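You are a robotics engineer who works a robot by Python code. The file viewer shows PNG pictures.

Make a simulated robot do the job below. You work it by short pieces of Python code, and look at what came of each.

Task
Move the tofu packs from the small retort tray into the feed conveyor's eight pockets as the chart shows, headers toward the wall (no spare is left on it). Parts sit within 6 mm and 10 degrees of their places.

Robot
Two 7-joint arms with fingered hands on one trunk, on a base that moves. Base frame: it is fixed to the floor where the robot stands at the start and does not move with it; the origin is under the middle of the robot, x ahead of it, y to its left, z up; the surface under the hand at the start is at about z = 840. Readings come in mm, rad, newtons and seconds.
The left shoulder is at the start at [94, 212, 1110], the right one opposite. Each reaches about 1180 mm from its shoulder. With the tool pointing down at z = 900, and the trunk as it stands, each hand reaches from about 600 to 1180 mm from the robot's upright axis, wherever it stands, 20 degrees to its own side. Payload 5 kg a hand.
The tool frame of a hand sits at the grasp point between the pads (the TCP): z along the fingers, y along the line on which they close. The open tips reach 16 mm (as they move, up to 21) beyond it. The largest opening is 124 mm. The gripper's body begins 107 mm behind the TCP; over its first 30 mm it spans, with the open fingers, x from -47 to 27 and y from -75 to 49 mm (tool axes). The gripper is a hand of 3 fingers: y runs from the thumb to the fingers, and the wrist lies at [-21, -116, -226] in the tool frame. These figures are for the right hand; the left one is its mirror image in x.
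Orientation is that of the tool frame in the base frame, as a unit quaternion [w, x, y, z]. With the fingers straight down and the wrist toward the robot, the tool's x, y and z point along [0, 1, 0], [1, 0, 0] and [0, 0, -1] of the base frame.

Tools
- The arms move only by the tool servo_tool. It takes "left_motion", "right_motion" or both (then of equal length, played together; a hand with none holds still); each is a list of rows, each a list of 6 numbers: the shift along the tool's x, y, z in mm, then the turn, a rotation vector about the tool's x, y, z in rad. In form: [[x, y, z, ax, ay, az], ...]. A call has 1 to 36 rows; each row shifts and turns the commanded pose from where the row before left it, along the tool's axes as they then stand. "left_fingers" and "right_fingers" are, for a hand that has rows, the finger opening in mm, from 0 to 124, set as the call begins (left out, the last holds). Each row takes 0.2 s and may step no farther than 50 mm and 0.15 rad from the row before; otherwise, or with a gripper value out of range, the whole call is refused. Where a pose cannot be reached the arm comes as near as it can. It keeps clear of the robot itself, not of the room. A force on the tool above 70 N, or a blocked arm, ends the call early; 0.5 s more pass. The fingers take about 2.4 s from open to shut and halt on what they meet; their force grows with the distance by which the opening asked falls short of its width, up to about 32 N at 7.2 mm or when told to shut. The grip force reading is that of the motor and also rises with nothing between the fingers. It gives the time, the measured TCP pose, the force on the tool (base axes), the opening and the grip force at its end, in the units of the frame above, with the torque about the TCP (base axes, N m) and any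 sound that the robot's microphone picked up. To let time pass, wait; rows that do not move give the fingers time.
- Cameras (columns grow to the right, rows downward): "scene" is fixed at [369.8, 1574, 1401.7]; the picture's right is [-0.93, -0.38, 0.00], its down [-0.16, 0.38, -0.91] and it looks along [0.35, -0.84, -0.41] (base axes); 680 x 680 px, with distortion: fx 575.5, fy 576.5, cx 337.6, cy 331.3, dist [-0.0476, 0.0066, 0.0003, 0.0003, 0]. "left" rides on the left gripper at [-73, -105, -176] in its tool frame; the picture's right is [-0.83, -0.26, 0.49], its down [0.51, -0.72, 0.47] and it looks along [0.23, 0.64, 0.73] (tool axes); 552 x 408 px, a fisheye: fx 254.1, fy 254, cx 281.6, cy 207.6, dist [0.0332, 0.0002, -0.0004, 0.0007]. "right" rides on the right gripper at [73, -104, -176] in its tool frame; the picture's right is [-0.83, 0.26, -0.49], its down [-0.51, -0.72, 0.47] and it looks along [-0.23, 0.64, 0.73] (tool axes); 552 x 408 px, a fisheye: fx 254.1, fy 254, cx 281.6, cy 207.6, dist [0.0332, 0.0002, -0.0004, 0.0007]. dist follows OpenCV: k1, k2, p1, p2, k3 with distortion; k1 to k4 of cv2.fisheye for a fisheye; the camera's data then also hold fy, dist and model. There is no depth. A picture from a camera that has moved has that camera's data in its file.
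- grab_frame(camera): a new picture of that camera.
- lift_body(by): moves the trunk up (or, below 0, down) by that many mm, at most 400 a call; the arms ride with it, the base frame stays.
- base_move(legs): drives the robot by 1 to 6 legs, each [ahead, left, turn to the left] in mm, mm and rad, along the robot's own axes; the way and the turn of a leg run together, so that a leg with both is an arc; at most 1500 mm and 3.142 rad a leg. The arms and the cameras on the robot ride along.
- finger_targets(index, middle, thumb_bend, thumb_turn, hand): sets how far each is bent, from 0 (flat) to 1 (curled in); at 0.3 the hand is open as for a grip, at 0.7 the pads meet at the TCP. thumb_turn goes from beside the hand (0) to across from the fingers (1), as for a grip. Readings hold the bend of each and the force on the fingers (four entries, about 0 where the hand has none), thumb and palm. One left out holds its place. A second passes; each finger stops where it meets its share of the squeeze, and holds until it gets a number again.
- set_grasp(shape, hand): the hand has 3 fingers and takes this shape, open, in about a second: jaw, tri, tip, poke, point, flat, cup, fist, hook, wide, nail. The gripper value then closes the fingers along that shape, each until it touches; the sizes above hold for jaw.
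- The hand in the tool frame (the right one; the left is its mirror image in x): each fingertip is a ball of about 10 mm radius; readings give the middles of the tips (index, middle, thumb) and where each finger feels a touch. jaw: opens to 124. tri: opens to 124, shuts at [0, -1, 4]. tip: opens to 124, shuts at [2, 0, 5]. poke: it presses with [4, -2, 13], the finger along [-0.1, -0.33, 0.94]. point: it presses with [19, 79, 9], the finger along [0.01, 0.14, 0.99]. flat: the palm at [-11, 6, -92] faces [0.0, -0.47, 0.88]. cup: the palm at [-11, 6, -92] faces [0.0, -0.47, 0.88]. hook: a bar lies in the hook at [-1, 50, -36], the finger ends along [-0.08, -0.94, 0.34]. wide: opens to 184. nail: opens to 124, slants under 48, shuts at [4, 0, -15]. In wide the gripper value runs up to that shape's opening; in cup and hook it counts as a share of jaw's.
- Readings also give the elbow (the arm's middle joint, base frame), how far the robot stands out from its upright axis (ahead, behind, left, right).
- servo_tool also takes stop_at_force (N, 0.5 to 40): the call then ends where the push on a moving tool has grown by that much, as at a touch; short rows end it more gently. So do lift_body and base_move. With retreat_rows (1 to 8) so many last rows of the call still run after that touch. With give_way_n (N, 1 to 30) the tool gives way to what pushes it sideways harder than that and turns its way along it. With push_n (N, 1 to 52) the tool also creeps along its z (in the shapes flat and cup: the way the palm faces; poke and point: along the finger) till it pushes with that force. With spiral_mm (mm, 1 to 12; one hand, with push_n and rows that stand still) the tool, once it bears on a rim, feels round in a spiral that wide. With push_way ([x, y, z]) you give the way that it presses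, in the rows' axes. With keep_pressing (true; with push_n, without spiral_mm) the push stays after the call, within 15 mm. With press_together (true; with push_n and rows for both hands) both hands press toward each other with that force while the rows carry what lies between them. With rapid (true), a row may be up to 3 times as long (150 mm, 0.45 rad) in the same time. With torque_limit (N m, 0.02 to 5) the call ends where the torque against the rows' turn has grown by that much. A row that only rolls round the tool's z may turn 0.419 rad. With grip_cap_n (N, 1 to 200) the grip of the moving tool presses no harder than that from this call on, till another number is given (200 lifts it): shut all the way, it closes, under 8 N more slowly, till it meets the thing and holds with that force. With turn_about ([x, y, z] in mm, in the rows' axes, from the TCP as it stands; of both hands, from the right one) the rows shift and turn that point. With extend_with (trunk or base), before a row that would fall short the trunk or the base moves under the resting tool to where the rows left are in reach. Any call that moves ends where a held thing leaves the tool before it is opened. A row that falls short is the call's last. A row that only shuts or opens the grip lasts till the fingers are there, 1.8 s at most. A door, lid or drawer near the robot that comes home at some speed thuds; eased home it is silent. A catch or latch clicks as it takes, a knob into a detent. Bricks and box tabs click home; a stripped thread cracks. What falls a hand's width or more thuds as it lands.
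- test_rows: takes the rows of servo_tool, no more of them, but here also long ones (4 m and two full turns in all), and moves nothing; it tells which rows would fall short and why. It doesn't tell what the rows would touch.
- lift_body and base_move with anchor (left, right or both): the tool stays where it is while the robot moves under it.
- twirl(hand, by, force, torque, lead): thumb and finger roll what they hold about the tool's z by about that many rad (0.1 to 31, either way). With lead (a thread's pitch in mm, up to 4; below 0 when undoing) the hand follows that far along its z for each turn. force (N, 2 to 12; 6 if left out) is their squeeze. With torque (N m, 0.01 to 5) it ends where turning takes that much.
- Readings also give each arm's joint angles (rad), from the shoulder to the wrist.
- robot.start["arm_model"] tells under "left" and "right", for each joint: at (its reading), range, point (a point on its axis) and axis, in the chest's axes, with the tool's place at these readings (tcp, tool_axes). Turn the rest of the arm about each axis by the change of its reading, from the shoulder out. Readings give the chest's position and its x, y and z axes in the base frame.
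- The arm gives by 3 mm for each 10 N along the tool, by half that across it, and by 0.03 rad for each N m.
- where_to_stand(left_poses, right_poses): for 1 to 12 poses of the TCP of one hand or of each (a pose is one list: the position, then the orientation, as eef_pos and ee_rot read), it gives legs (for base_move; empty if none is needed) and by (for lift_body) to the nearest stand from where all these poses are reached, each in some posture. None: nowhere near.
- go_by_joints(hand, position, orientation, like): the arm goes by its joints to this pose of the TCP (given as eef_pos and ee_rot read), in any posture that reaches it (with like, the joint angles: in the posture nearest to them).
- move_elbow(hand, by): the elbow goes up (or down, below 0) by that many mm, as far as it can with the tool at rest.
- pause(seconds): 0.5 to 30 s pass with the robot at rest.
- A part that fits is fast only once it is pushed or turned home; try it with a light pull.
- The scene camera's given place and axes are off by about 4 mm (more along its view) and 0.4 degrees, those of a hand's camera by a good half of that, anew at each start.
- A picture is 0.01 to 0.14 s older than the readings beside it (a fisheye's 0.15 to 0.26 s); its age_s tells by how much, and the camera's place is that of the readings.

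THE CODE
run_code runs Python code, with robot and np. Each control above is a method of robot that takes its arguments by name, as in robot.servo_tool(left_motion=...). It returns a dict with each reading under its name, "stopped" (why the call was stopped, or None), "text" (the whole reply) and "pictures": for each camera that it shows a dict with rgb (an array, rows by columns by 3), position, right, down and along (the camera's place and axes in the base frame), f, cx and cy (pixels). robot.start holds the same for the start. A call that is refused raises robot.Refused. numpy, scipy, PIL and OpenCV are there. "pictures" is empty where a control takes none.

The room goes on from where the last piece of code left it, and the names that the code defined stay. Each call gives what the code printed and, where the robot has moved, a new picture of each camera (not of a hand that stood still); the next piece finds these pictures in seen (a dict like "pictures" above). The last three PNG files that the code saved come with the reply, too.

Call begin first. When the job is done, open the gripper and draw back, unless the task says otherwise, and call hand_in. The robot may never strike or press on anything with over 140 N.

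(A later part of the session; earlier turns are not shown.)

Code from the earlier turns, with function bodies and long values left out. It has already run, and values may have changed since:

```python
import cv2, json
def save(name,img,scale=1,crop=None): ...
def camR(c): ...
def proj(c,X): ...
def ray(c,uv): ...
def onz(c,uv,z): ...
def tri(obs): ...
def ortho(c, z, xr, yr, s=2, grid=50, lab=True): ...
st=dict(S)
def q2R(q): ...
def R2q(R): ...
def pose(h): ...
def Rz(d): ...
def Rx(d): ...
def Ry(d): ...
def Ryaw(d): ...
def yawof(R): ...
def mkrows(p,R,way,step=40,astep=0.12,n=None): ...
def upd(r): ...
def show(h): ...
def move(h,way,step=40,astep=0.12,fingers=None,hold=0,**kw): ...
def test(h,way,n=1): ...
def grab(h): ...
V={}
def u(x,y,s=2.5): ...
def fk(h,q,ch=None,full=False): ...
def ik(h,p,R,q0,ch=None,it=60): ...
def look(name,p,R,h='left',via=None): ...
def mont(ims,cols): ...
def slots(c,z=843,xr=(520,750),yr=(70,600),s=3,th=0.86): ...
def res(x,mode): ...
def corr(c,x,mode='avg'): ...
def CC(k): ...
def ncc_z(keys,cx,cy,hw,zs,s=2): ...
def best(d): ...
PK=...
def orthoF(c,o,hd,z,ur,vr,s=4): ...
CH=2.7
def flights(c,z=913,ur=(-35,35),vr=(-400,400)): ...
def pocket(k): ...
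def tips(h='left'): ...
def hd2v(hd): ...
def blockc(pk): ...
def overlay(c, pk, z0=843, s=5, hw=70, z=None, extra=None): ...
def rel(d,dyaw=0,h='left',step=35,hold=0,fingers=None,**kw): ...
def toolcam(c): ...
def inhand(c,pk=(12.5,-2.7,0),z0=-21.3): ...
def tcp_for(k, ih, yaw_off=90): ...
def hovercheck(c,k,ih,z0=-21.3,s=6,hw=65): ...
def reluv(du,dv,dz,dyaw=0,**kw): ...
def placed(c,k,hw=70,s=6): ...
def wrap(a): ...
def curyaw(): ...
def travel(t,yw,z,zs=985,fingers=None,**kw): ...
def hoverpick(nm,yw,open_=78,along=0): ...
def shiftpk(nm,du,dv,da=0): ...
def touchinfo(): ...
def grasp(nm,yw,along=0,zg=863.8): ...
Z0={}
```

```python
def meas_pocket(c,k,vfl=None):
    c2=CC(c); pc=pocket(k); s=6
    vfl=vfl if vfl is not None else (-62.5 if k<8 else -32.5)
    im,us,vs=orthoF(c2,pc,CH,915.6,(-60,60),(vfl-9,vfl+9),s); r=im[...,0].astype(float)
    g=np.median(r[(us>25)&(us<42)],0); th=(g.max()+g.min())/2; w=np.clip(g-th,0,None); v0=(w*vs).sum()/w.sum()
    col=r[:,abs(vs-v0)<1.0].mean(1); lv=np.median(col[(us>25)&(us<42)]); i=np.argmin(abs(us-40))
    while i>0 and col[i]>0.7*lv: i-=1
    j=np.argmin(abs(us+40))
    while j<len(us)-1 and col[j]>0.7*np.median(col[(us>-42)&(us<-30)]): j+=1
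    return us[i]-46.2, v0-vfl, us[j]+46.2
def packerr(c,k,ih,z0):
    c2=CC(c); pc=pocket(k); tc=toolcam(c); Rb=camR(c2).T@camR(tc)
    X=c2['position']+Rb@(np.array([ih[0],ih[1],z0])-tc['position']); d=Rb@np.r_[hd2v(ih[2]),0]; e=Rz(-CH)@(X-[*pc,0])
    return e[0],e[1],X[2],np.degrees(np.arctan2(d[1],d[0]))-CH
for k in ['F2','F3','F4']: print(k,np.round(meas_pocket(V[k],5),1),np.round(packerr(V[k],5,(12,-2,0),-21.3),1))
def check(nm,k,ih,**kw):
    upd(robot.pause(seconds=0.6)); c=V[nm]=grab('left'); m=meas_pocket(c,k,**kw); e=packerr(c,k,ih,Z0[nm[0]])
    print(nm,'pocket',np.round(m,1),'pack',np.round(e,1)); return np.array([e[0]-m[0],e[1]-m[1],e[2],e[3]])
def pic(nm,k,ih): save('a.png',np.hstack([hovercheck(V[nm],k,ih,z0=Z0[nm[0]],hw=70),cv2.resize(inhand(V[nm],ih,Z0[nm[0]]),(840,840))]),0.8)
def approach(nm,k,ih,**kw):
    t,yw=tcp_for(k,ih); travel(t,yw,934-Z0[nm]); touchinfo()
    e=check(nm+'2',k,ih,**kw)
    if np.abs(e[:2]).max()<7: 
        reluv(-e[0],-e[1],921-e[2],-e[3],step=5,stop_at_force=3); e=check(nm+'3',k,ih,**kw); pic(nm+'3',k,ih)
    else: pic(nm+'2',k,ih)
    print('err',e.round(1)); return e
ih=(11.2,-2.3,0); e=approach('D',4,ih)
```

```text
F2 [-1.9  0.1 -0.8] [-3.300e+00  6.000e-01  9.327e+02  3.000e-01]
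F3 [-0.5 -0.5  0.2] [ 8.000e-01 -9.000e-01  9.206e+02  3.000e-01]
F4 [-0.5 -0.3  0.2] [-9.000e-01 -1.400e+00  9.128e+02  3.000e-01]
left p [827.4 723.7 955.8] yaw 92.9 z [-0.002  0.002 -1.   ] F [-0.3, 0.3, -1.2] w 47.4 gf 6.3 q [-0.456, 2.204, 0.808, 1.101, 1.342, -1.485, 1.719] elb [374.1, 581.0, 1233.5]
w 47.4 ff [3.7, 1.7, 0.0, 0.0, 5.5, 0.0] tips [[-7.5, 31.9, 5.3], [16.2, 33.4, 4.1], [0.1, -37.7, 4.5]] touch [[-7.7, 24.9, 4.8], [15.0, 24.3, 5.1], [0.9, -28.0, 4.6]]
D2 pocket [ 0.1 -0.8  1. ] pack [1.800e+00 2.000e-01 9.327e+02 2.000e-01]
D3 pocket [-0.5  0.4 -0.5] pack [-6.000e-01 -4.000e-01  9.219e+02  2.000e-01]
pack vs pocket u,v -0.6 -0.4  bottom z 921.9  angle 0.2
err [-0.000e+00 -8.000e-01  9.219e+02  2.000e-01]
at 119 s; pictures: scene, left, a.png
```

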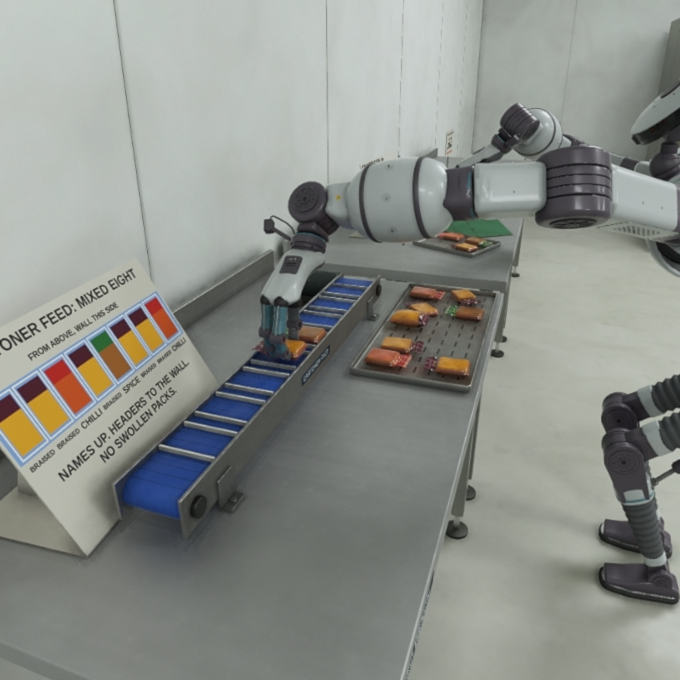

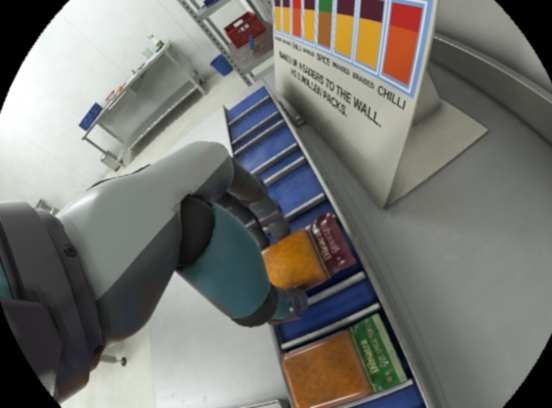

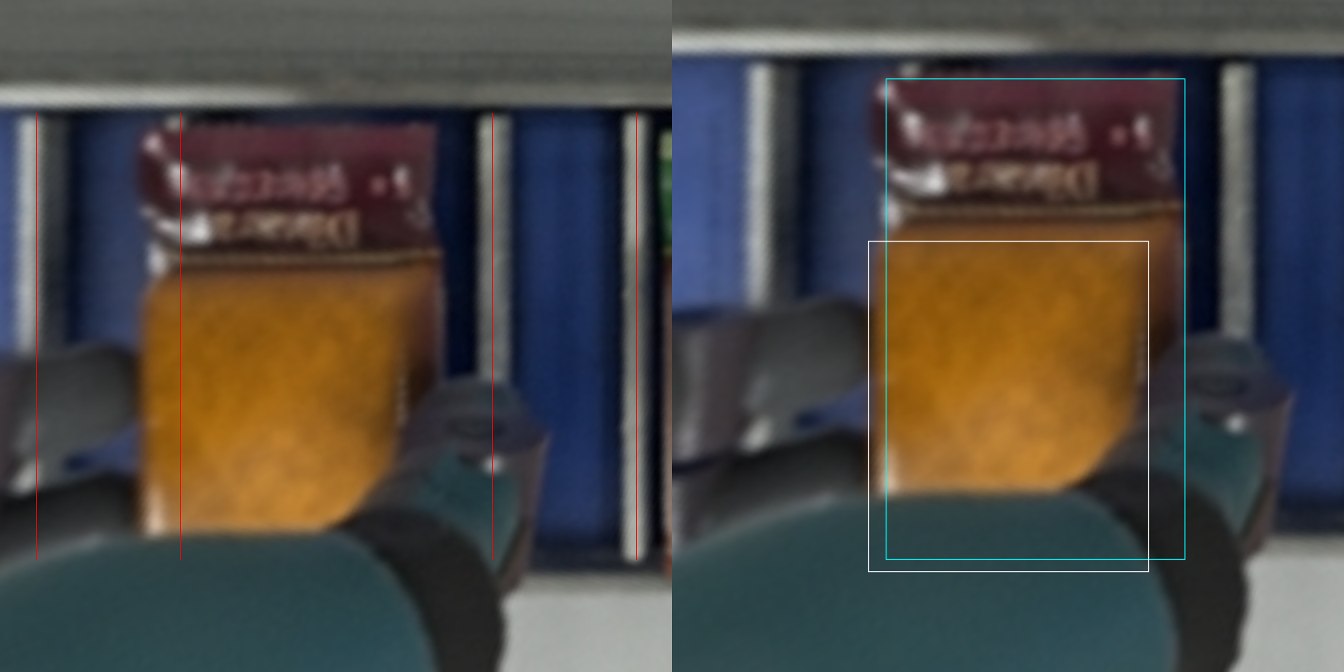

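```python
np.set_printoptions(suppress=True)
def setdown(nm,k,ih,e,**kw):
    reluv(-e[0],-e[1],0,hold=1)
    r=reluv(0,0,906.5-e[2],step=1.4,stop_at_force=2.2); e=check(nm+'4',k,ih,**kw); show('left'); touchinfo(); print('err',e.round(1))
    if e[2]>914.3: pic(nm+'4',k,ih); print('too high, not released'); return False
    release(nm,k); return True
def release(nm,k,side=1):
    reluv(0,0,0.8)
    upd(robot.servo_tool(left_motion=[[0.]*6]*4,left_fingers=66)); show('left')
    reluv(0,0,25,step=10); p,R=pose('left')
    look(nm+'5',(p[0]-55*side,p[1]+70*side,975),R,via=[((p[0],p[1],975),R)]); save('a.png',placed(V[nm+'5'],k))
setdown('D',4,ih,e)
```

```text
STOPPED: stopped in row 10 (left hand): the force on the tool changed by as much as was asked; the commanded pose now lies on the row's line, as far along as the tool got
D4 pocket [-0.2 -1.2  0. ] pack [  0.5  -1.6 911.1   0.2]
left p [826.3 722.2 934.3] yaw 92.9 z [-0.004  0.002 -1.   ] F [-0.4, -0.4, 0.4] w 47.4 gf 5.8 q [-0.478, 2.199, 0.801, 1.115, 1.339, -1.463, 1.747] elb [374.6, 586.2, 1231.1]
w 47.4 ff [3.7, 3.0, 0.0, 0.0, 5.7, 0.0] tips [[-7.5, 31.9, 5.3], [16.2, 33.4, 4.1], [0.1, -37.7, 4.5]] touch [[-7.3, 25.5, 4.8], [14.2, 26.4, 9.6], [0.2, -27.6, 3.8]]
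err [  0.7  -0.4 911.1   0.2]
left p [826.8 723.3 935.2] yaw 92.9 z [-0.002  0.002 -1.   ] F [0.7, -0.6, -0.8] w 64.0 gf 0.1 q [-0.478, 2.199, 0.801, 1.115, 1.339, -1.463, 1.745] elb [374.6, 586.2, 1231.1]
left p [770.6 792.1 974.6] yaw 92.7 z [-0.     0.002 -1.   ] F [0.2, -0.5, -0.6] w 64.0 gf 0.0 q [-0.347, 2.079, 0.759, 1.148, 1.286, -1.482, 1.635] elb [318.3, 620.5, 1234.5]
at 128 s; pictures: scene, left, a.png
```

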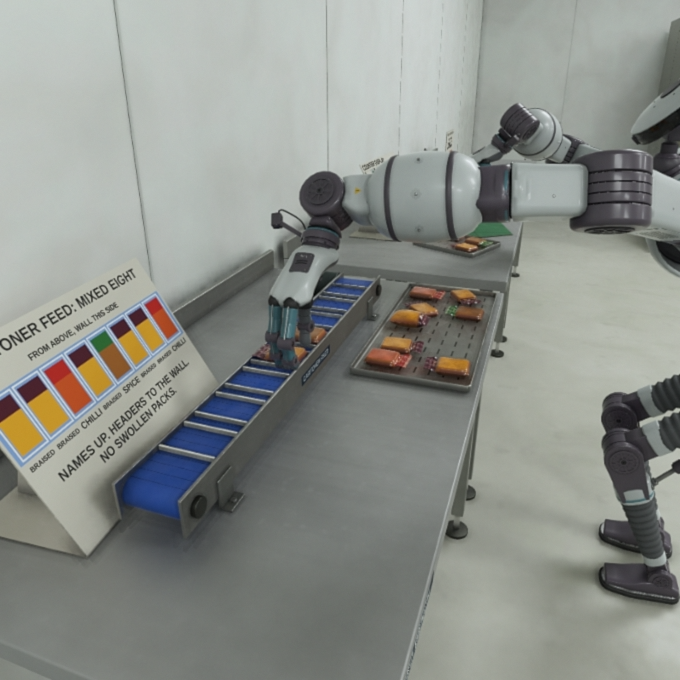

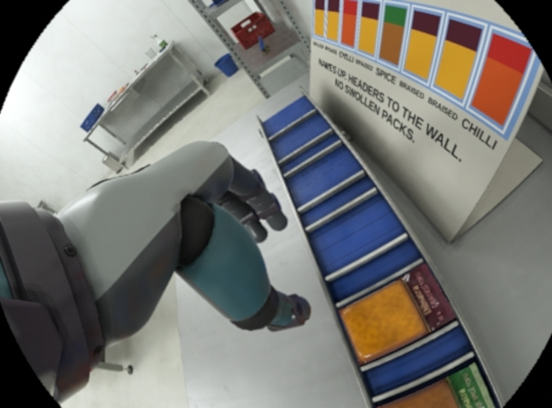

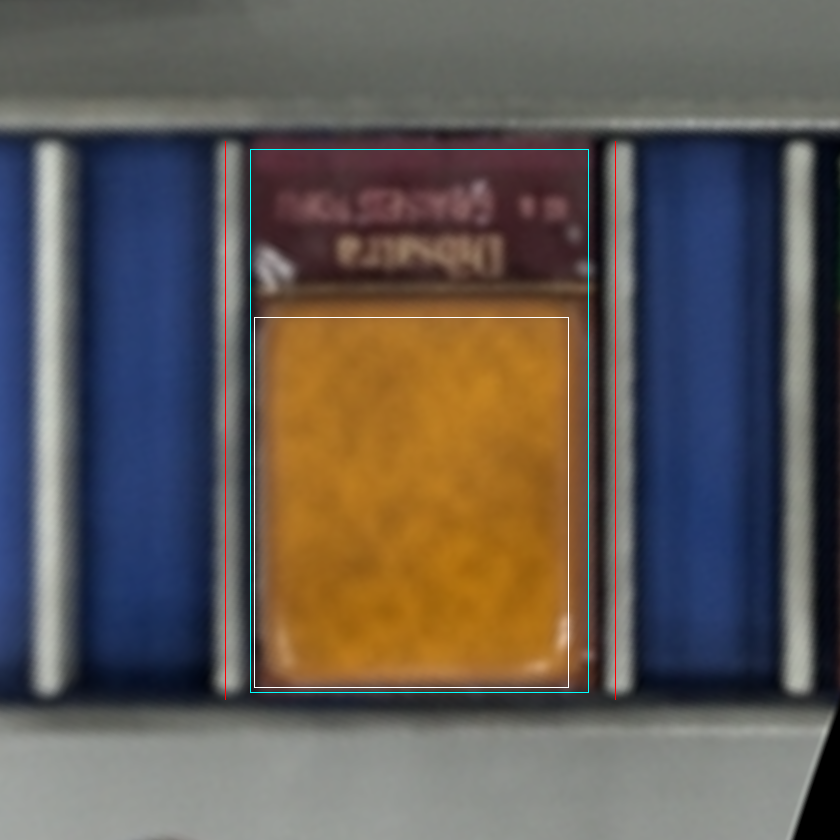

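```python
save('a.png',hoverpick('H',45.3,open_=70,along=4)); print(tips().round(1))
```

```text
left p [681.5 252.4 907.6] yaw 45.4 z [ 0.    -0.004 -1.   ] F [-0.7, 0.0, -0.9] w 69.7 gf 0.1 q [-0.351, 2.304, 0.888, 2.175, 1.204, -1.478, 2.096] elb [388.5, 551.2, 1288.9]
[[720.1 277.7 902.1]
 [700.9 294.5 902.6]
 [648.9 219.5 903.5]]
at 135 s; pictures: scene, left, a.png
```

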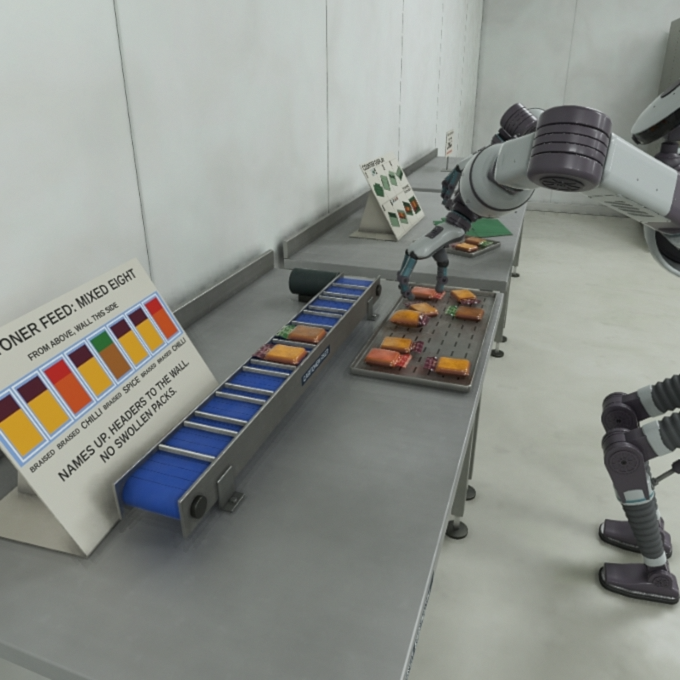

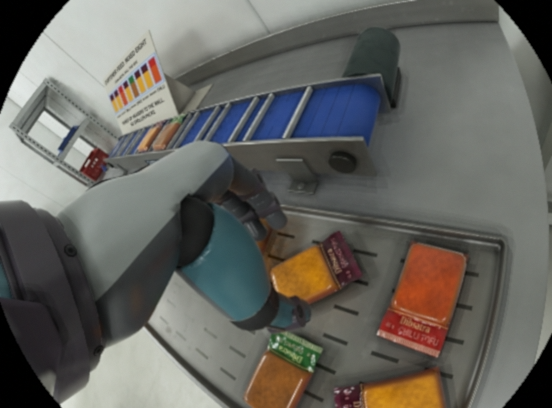

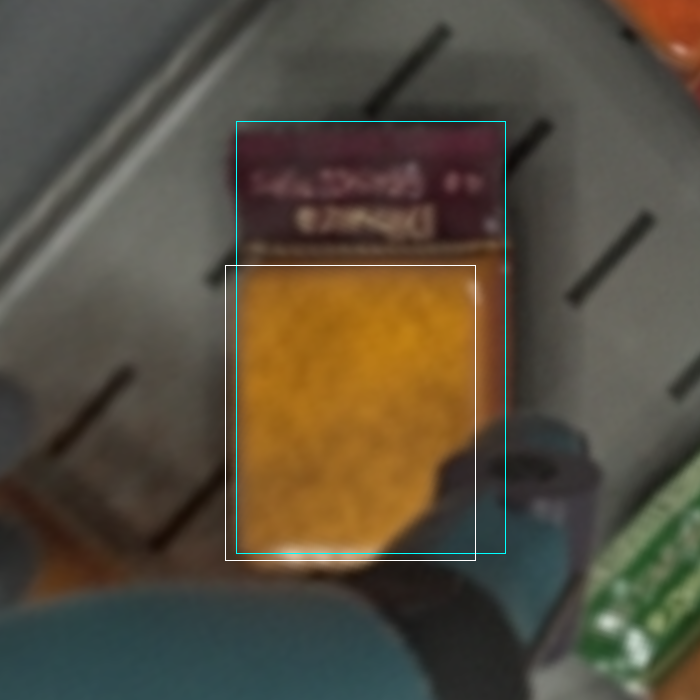

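```python
shiftpk('H',-1,-1)
print(grasp('H',45.3,along=4,zg=864.3),Z0)
save('a.png',mont([inhand(V['Hg'],(8.5,-2,0),Z0['H']),inhand(V['Hl'],(8.5,-2,0),Z0['H'])],2))
```

```text
left p [679.6 252.6 864.7] yaw 45.4 z [ 0.    -0.004 -1.   ] F [-0.2, -0.1, 0.6] w 69.7 gf 0.1 q [-0.408, 2.316, 0.852, 2.18, 1.133, -1.445, 2.152] elb [398.0, 545.8, 1271.6]
left p [679.7 252.7 864.6] yaw 45.4 z [ 0.    -0.004 -1.   ] F [0.1, -0.4, -1.1] w 46.8 gf 6.6 q [-0.408, 2.316, 0.852, 2.18, 1.134, -1.445, 2.152] elb [398.0, 545.8, 1271.6]
w 46.8 ff [3.7, 2.8, 0.0, 0.0, 6.5, 0.0] tips [[-8.5, 30.9, 5.1], [16.1, 31.0, 4.7], [-0.4, -38.6, 3.9]] touch [[-9.7, 24.4, 4.6], [15.9, 23.7, 5.4], [-0.2, -28.5, 3.6]]
w 46.8 ff [3.9, 2.7, 0.0, 0.0, 6.5, 0.0] tips [[-8.5, 30.9, 5.1], [16.1, 31.0, 4.7], [-0.4, -38.6, 3.9]] touch [[-8.8, 24.5, 5.1], [16.4, 22.6, 4.9], [-0.1, -29.1, 3.3]]
True {'D': np.float64(-23.200000000000045), 'H': np.float64(-22.100000000000023)}
at 142 s; pictures: scene, left, a.png
```

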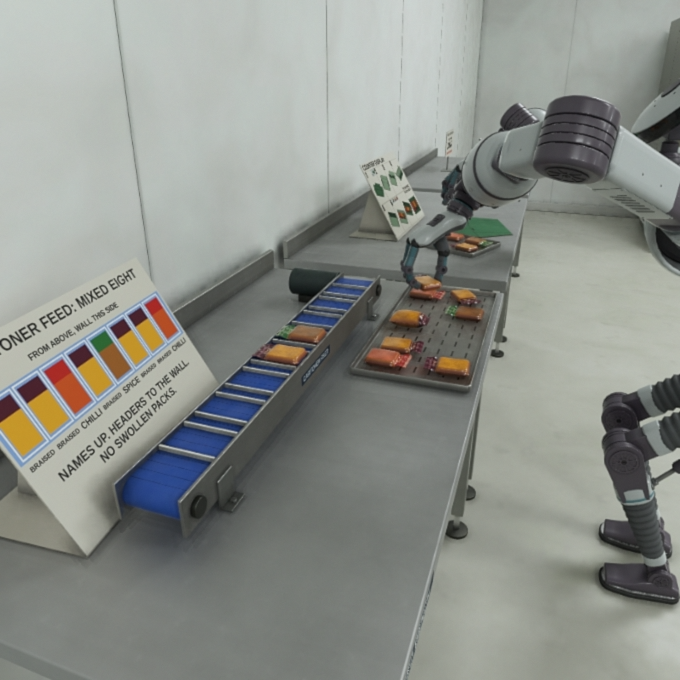

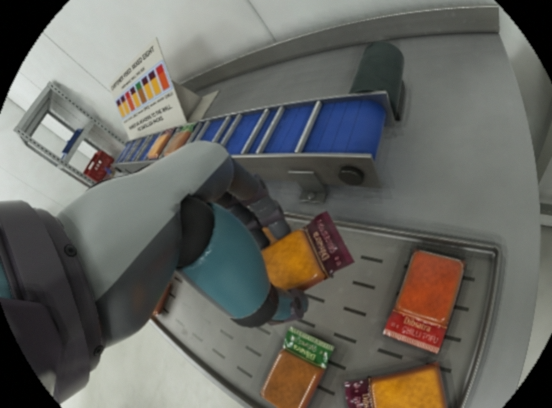

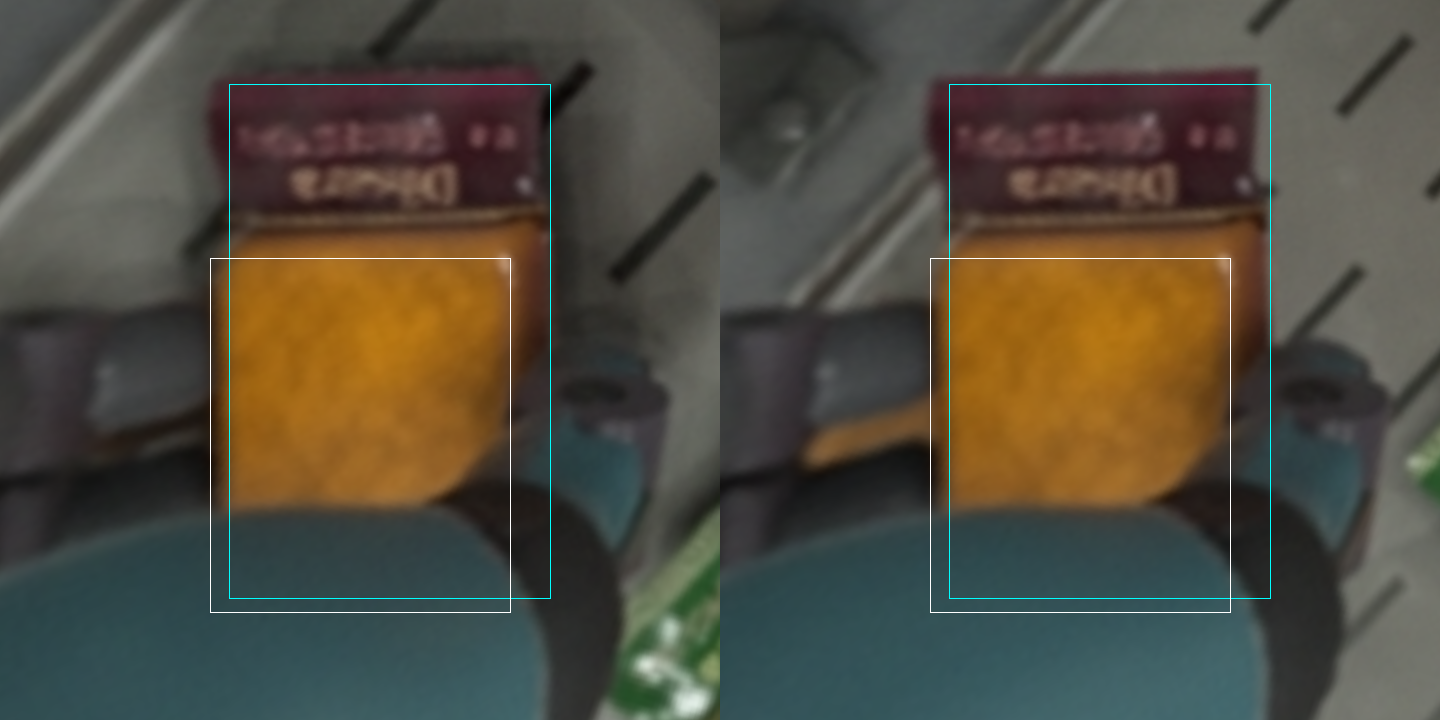

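```python
ih=(10.2,-2.3,1.2); e=approach('H',6,ih)
```

```text
left p [835.8 535.7 956.4] yaw 91.8 z [ 0.    -0.004 -1.   ] F [1.1, -0.1, -0.7] w 46.8 gf 6.4 q [-0.426, 2.318, 0.833, 1.375, 1.408, -1.618, 2.025] elb [404.5, 546.2, 1269.4]
w 46.8 ff [3.8, 2.7, 0.0, 0.1, 6.5, 0.0] tips [[-8.5, 30.9, 5.1], [16.1, 31.0, 4.7], [-0.4, -38.6, 3.9]] touch [[-9.0, 23.9, 4.9], [15.5, 23.0, 5.0], [-0.8, -27.7, 4.2]]
H2 pocket [-0.2 -0.1  0.4] pack [  0.9   1.2 933.6   0.3]
H3 pocket [-0.5 -0.7  0.5] pack [ -0.8  -1.6 921.5  -0.3]
pack vs pocket u,v -0.8 -1.6  bottom z 921.5  angle -0.3
err [ -0.2  -0.9 921.5  -0.3]
at 151 s; pictures: scene, left, a.png
```

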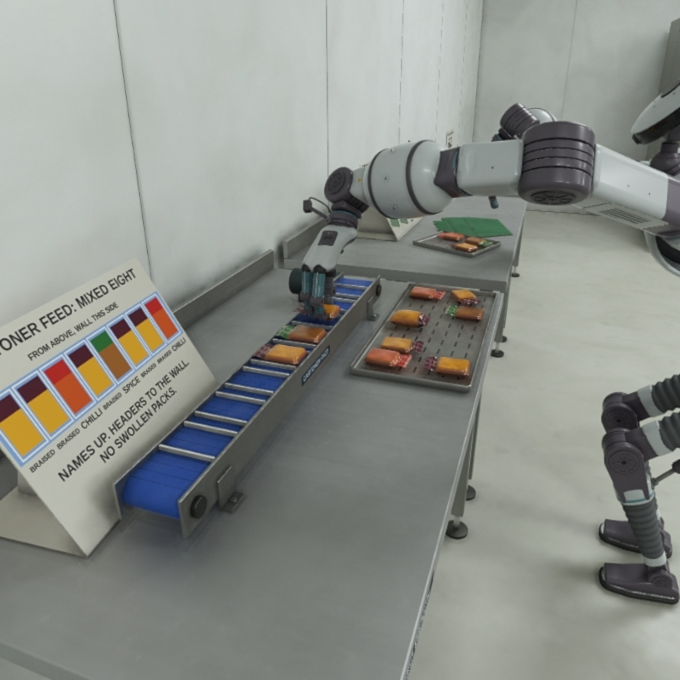

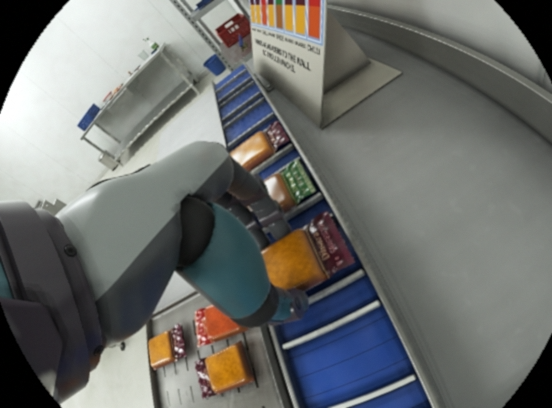

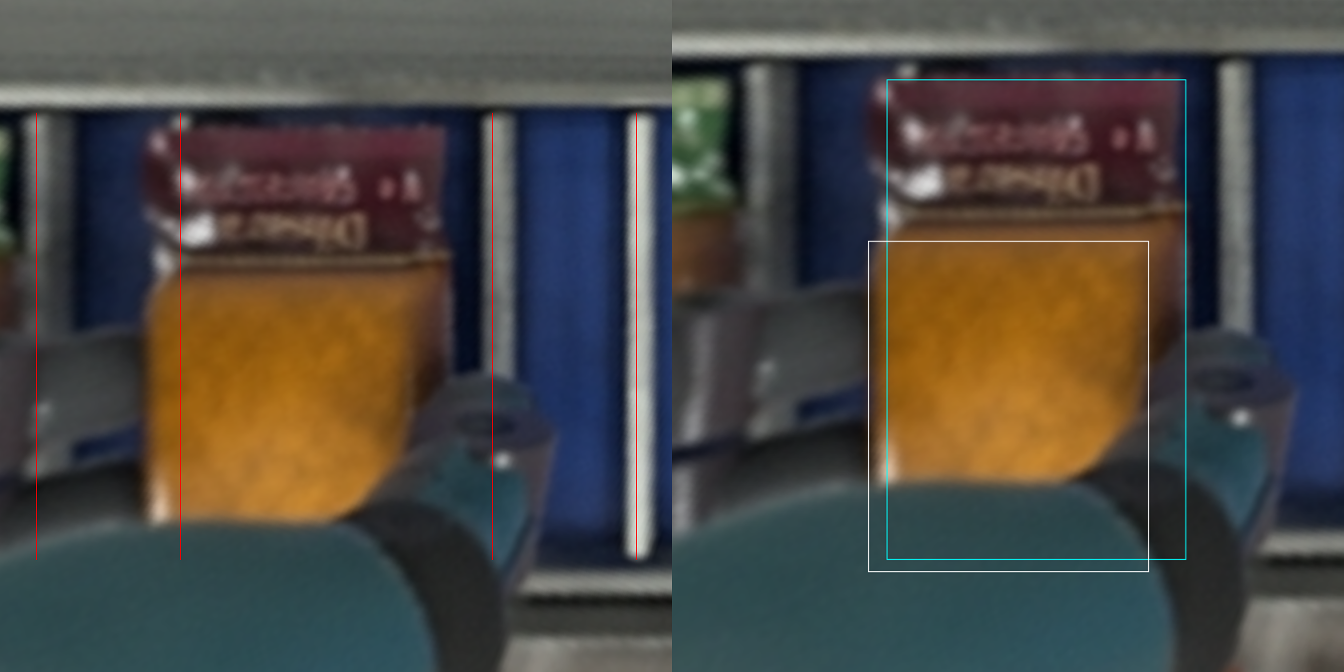

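```python
e[0]+=0.4; e[1]+=0.3
setdown('H',6,ih,e)
test('left',[((780,300,985),Ryaw(0)),((711,133,985),Ryaw(-90)),((711,133,865),Ryaw(-90)),((711,133,985),Ryaw(-90)),((780,300,985),Ryaw(0)),((843,342,985),Ryaw(92.7)),((843,342,934),Ryaw(92.7))],n=4)
```

```text
STOPPED: stopped in row 10 (left hand): the force on the tool changed by as much as was asked; the commanded pose now lies on the row's line, as far along as the tool got
H4 pocket [-0.9 -0.3  0. ] pack [ -2.8  -1.5 911.8  -0.2]
left p [832.8 532.1 934.1] yaw 91.3 z [-0.002 -0.002 -1.   ] F [0.2, 0.0, 1.0] w 47.2 gf 6.4 q [-0.443, 2.311, 0.822, 1.398, 1.398, -1.592, 2.049] elb [402.8, 547.8, 1259.4]
w 47.2 ff [5.0, 2.7, 0.0, 0.0, 6.6, 0.0] tips [[-8.5, 30.9, 5.1], [16.1, 31.0, 4.7], [-0.4, -38.6, 3.9]] touch [[-10.6, 25.0, 7.6], [15.6, 22.4, 5.8], [-0.2, -29.1, 2.9]]
err [ -2.   -1.2 911.8  -0.2]
left p [832.4 531.7 934.5] yaw 91.3 z [-0.002 -0.002 -1.   ] F [1.3, 0.4, 0.5] w 66.0 gf 0.0 q [-0.442, 2.311, 0.822, 1.398, 1.4, -1.593, 2.047] elb [402.6, 547.0, 1260.7]
left p [777.6 602.  974.6] yaw 91.3 z [-0.002 -0.004 -1.   ] F [-0.9, 0.8, -0.2] w 66.0 gf 0.0 q [-0.3, 2.161, 0.766, 1.489, 1.346, -1.627, 1.96] elb [333.3, 595.4, 1266.6]
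every row is in reach
left fingertips at the last pose, as now bent (base frame): [[850.0, 386.0, 928.0], [825.0, 385.0, 928.0], [845.0, 299.0, 929.0]]
at 160 s; pictures: scene, left, a.png
```

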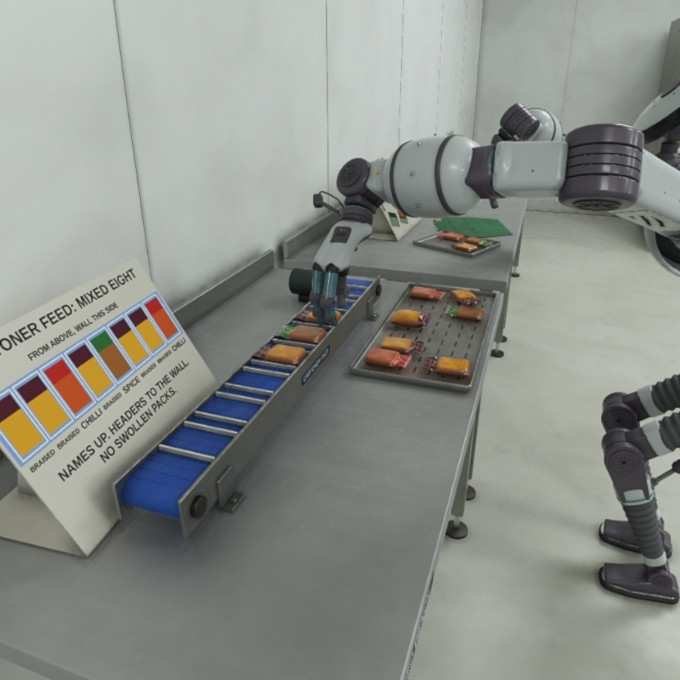

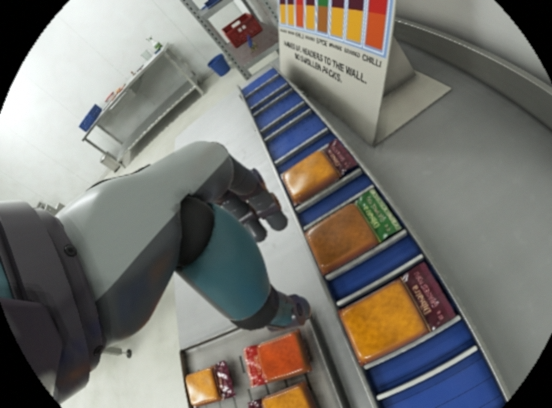

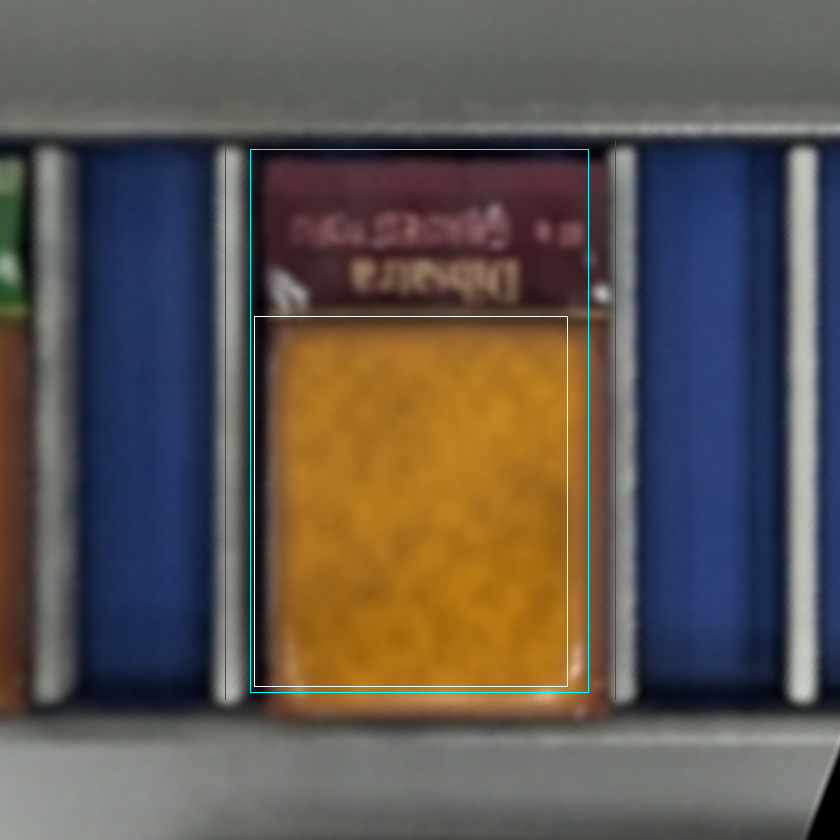

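```python
save('a.png',hoverpick('I',-90.7,open_=68,along=2)); print(tips().round(1))
save('b.png',mont([ortho(CC(k),843,(540,780),(50,200),3.5,grid=10) for k in ['Ih','Hh','T8']],3))
```

```text
left p [708.4 133.1 904.6] yaw -90.6 z [-0.006 -0.006 -1.   ] F [0.3, -1.2, 0.3] w 67.7 gf 0.1 q [-0.644, 2.274, 1.192, 1.77, 2.267, -0.956, -0.941] elb [416.3, 556.3, 1199.7]
[[699.2  90.8 900. ]
 [723.8  88.8 899.3]
 [709.  178.7 900.4]]
at 170 s; pictures: scene, left, a.png, b.png
```

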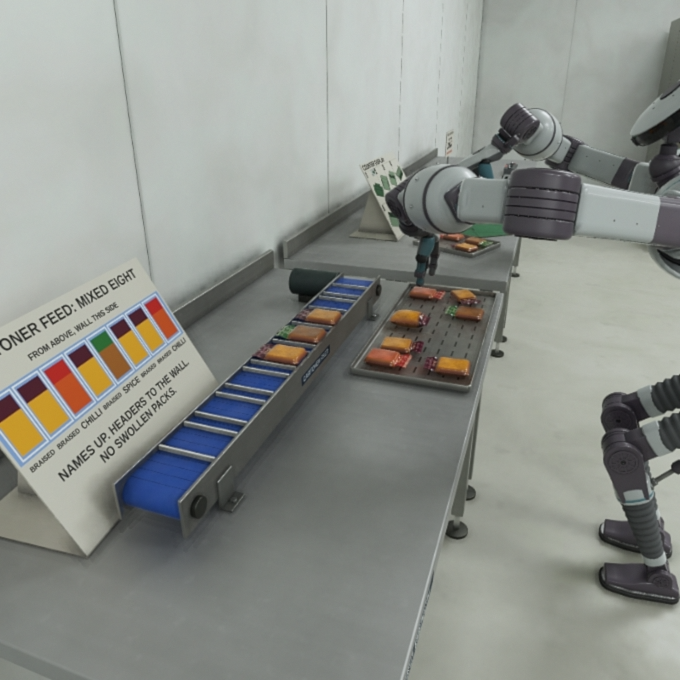

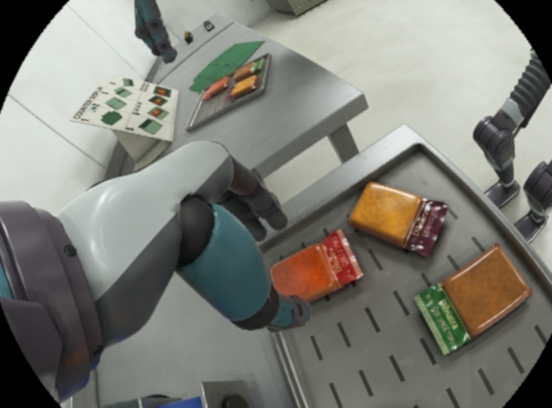

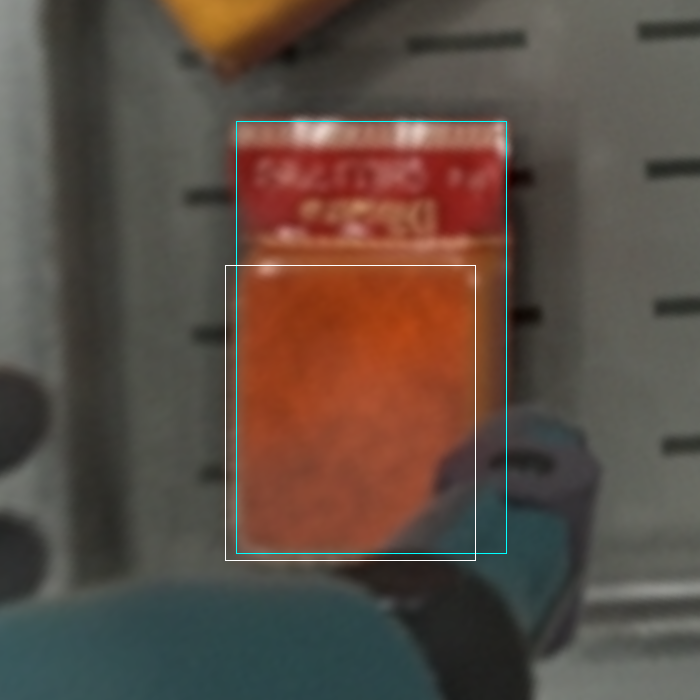

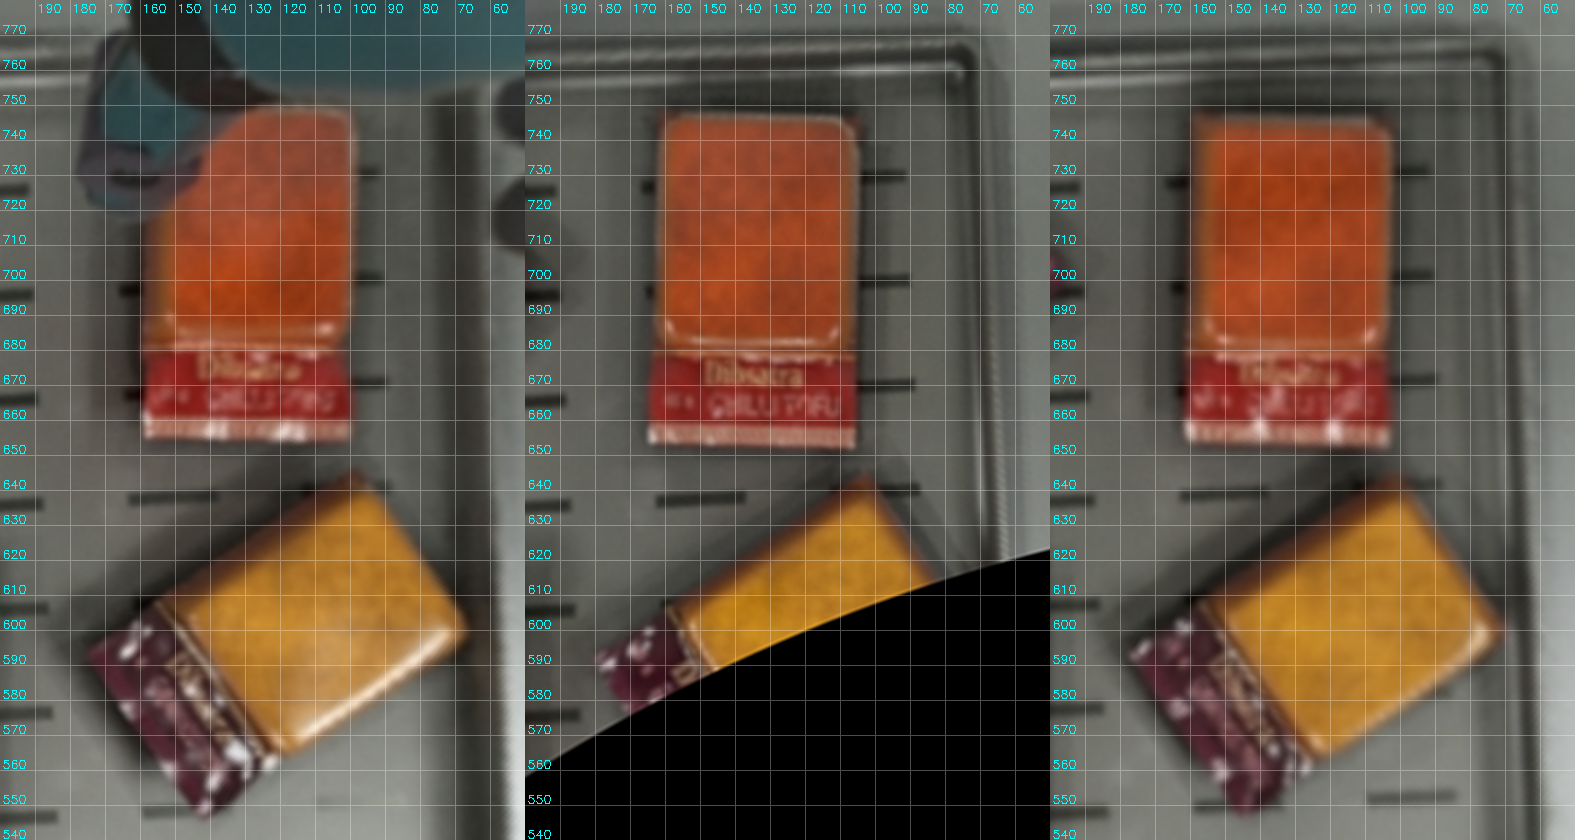

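```python
shiftpk('I',0,-1)
print(grasp('I',-90.7,along=2,zg=864.3),Z0)
save('a.png',mont([inhand(V['Ig'],(10.5,-2,0),Z0['I']),inhand(V['Il'],(10.5,-2,0),Z0['I'])],2))
```

```text
left p [710.8 135.7 864.8] yaw -90.7 z [-0.002  0.006 -1.   ] F [0.9, -0.1, 0.5] w 67.7 gf 0.0 q [-0.688, 2.281, 1.164, 1.766, 2.236, -0.908, -0.962] elb [422.5, 553.5, 1185.9]
left p [710.8 135.7 864.8] yaw -90.7 z [-0.002  0.006 -1.   ] F [-0.5, 0.0, -0.1] w 49.0 gf 6.6 q [-0.686, 2.281, 1.164, 1.768, 2.236, -0.908, -0.962] elb [422.5, 553.5, 1185.9]
w 49.0 ff [3.6, 1.9, 0.0, 0.1, 5.5, 0.0] tips [[-9.0, 32.9, 5.9], [15.2, 34.2, 4.6], [-0.5, -36.4, 4.0]] touch [[-8.7, 24.9, 5.2], [14.4, 26.1, 5.1], [-0.6, -26.6, 2.6]]
w 49.0 ff [3.6, 1.8, 0.0, 0.0, 5.5, 0.0] tips [[-9.0, 32.9, 5.9], [15.2, 34.2, 4.6], [-0.5, -36.4, 4.0]] touch [[-8.4, 24.8, 4.9], [15.5, 25.4, 4.8], [-0.2, -27.0, 3.5]]
True {'D': np.float64(-23.200000000000045), 'H': np.float64(-22.100000000000023), 'I': np.float64(-22.299999999999955)}
at 177 s; pictures: scene, left, a.png
```

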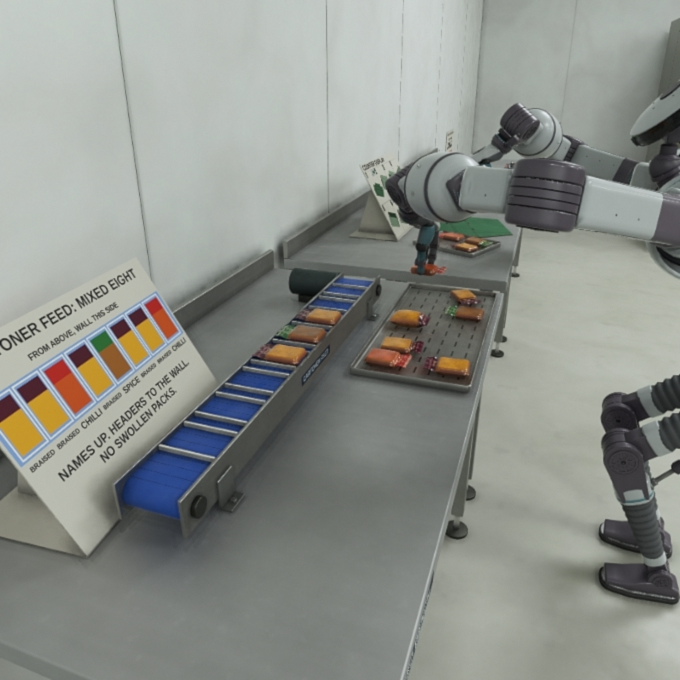

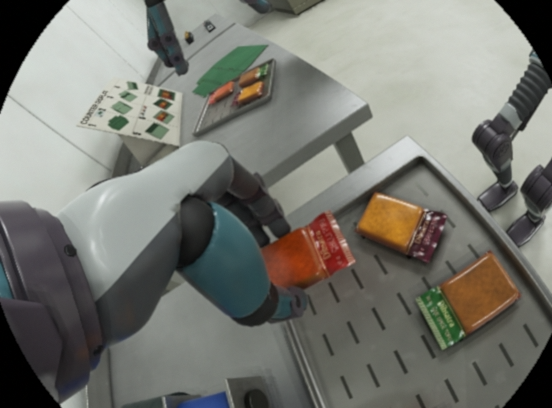

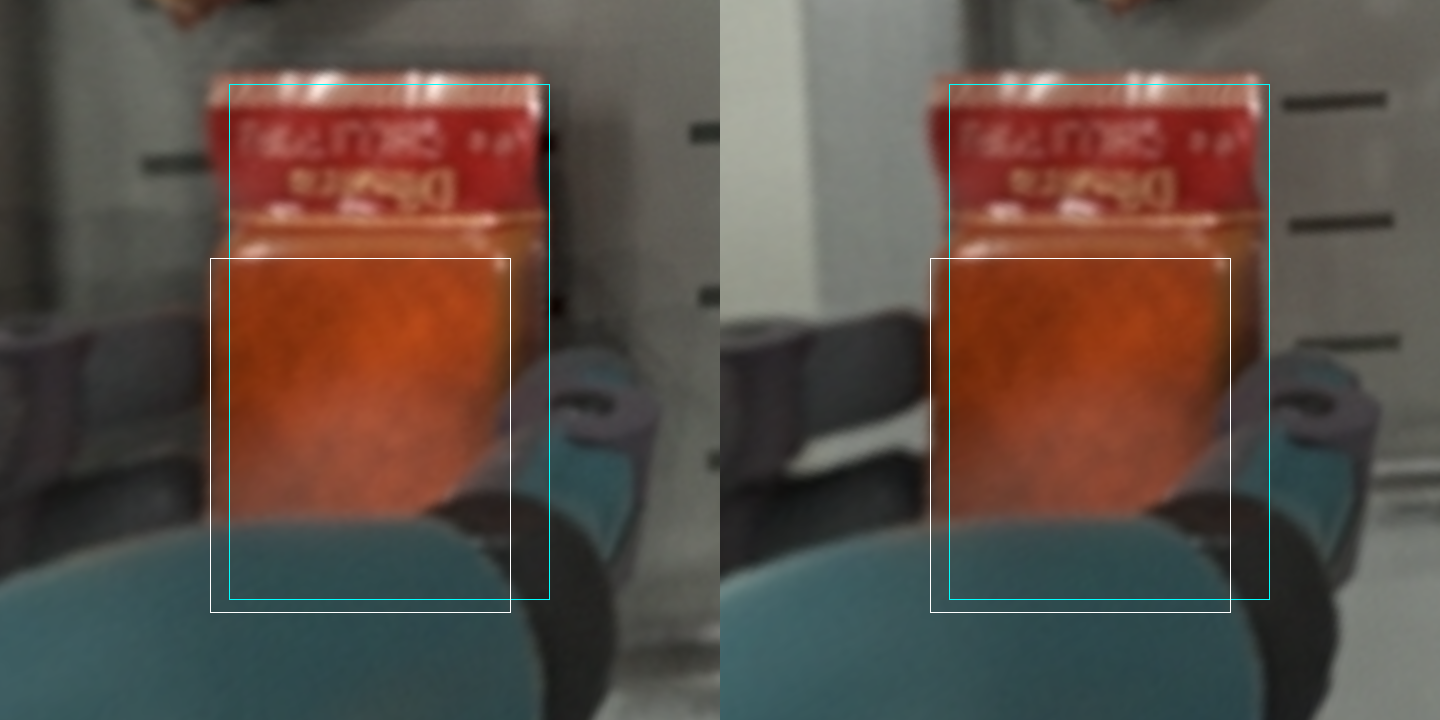

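```python
ih=(12.0,-0.9,0); travel((760,330),-45,985); e=approach('I',8,ih)
```

```text
left p [759.7 329.  984.5] yaw -45.1 z [ 0.002 -0.006 -1.   ] F [1.0, -0.1, -1.7] w 49.0 gf 5.9 q [-0.37, 2.014, 1.026, 1.756, 1.988, -0.894, -0.298] elb [298.5, 628.9, 1219.6]
left p [841.8 341.5 956.4] yaw 92.5 z [ 0.    -0.004 -1.   ] F [0.5, 0.5, -0.7] w 49.3 gf 6.3 q [-0.435, 2.552, 0.876, 1.454, 1.574, -1.698, 2.295] elb [463.1, 455.5, 1295.8]
w 49.3 ff [3.4, 2.4, 0.0, 0.1, 5.6, 0.0] tips [[-9.0, 32.9, 5.9], [14.3, 32.4, 4.0], [0.2, -36.4, 3.1]] touch [[-8.9, 25.3, 5.0], [15.6, 25.4, 3.7], [-0.2, -27.8, 2.3]]
I2 pocket [ -2.4  -1.  -13.6] pack [ -0.2  -1.1 933.9  -0.1]
I3 pocket [ -0.9  -0.9 -13.6] pack [ -0.9  -0.2 920.6  -0.1]
pack vs pocket u,v -0.9 -0.2  bottom z 920.6  angle -0.1
err [  0.    0.7 920.6  -0.1]
at 190 s; pictures: scene, left, a.png
```

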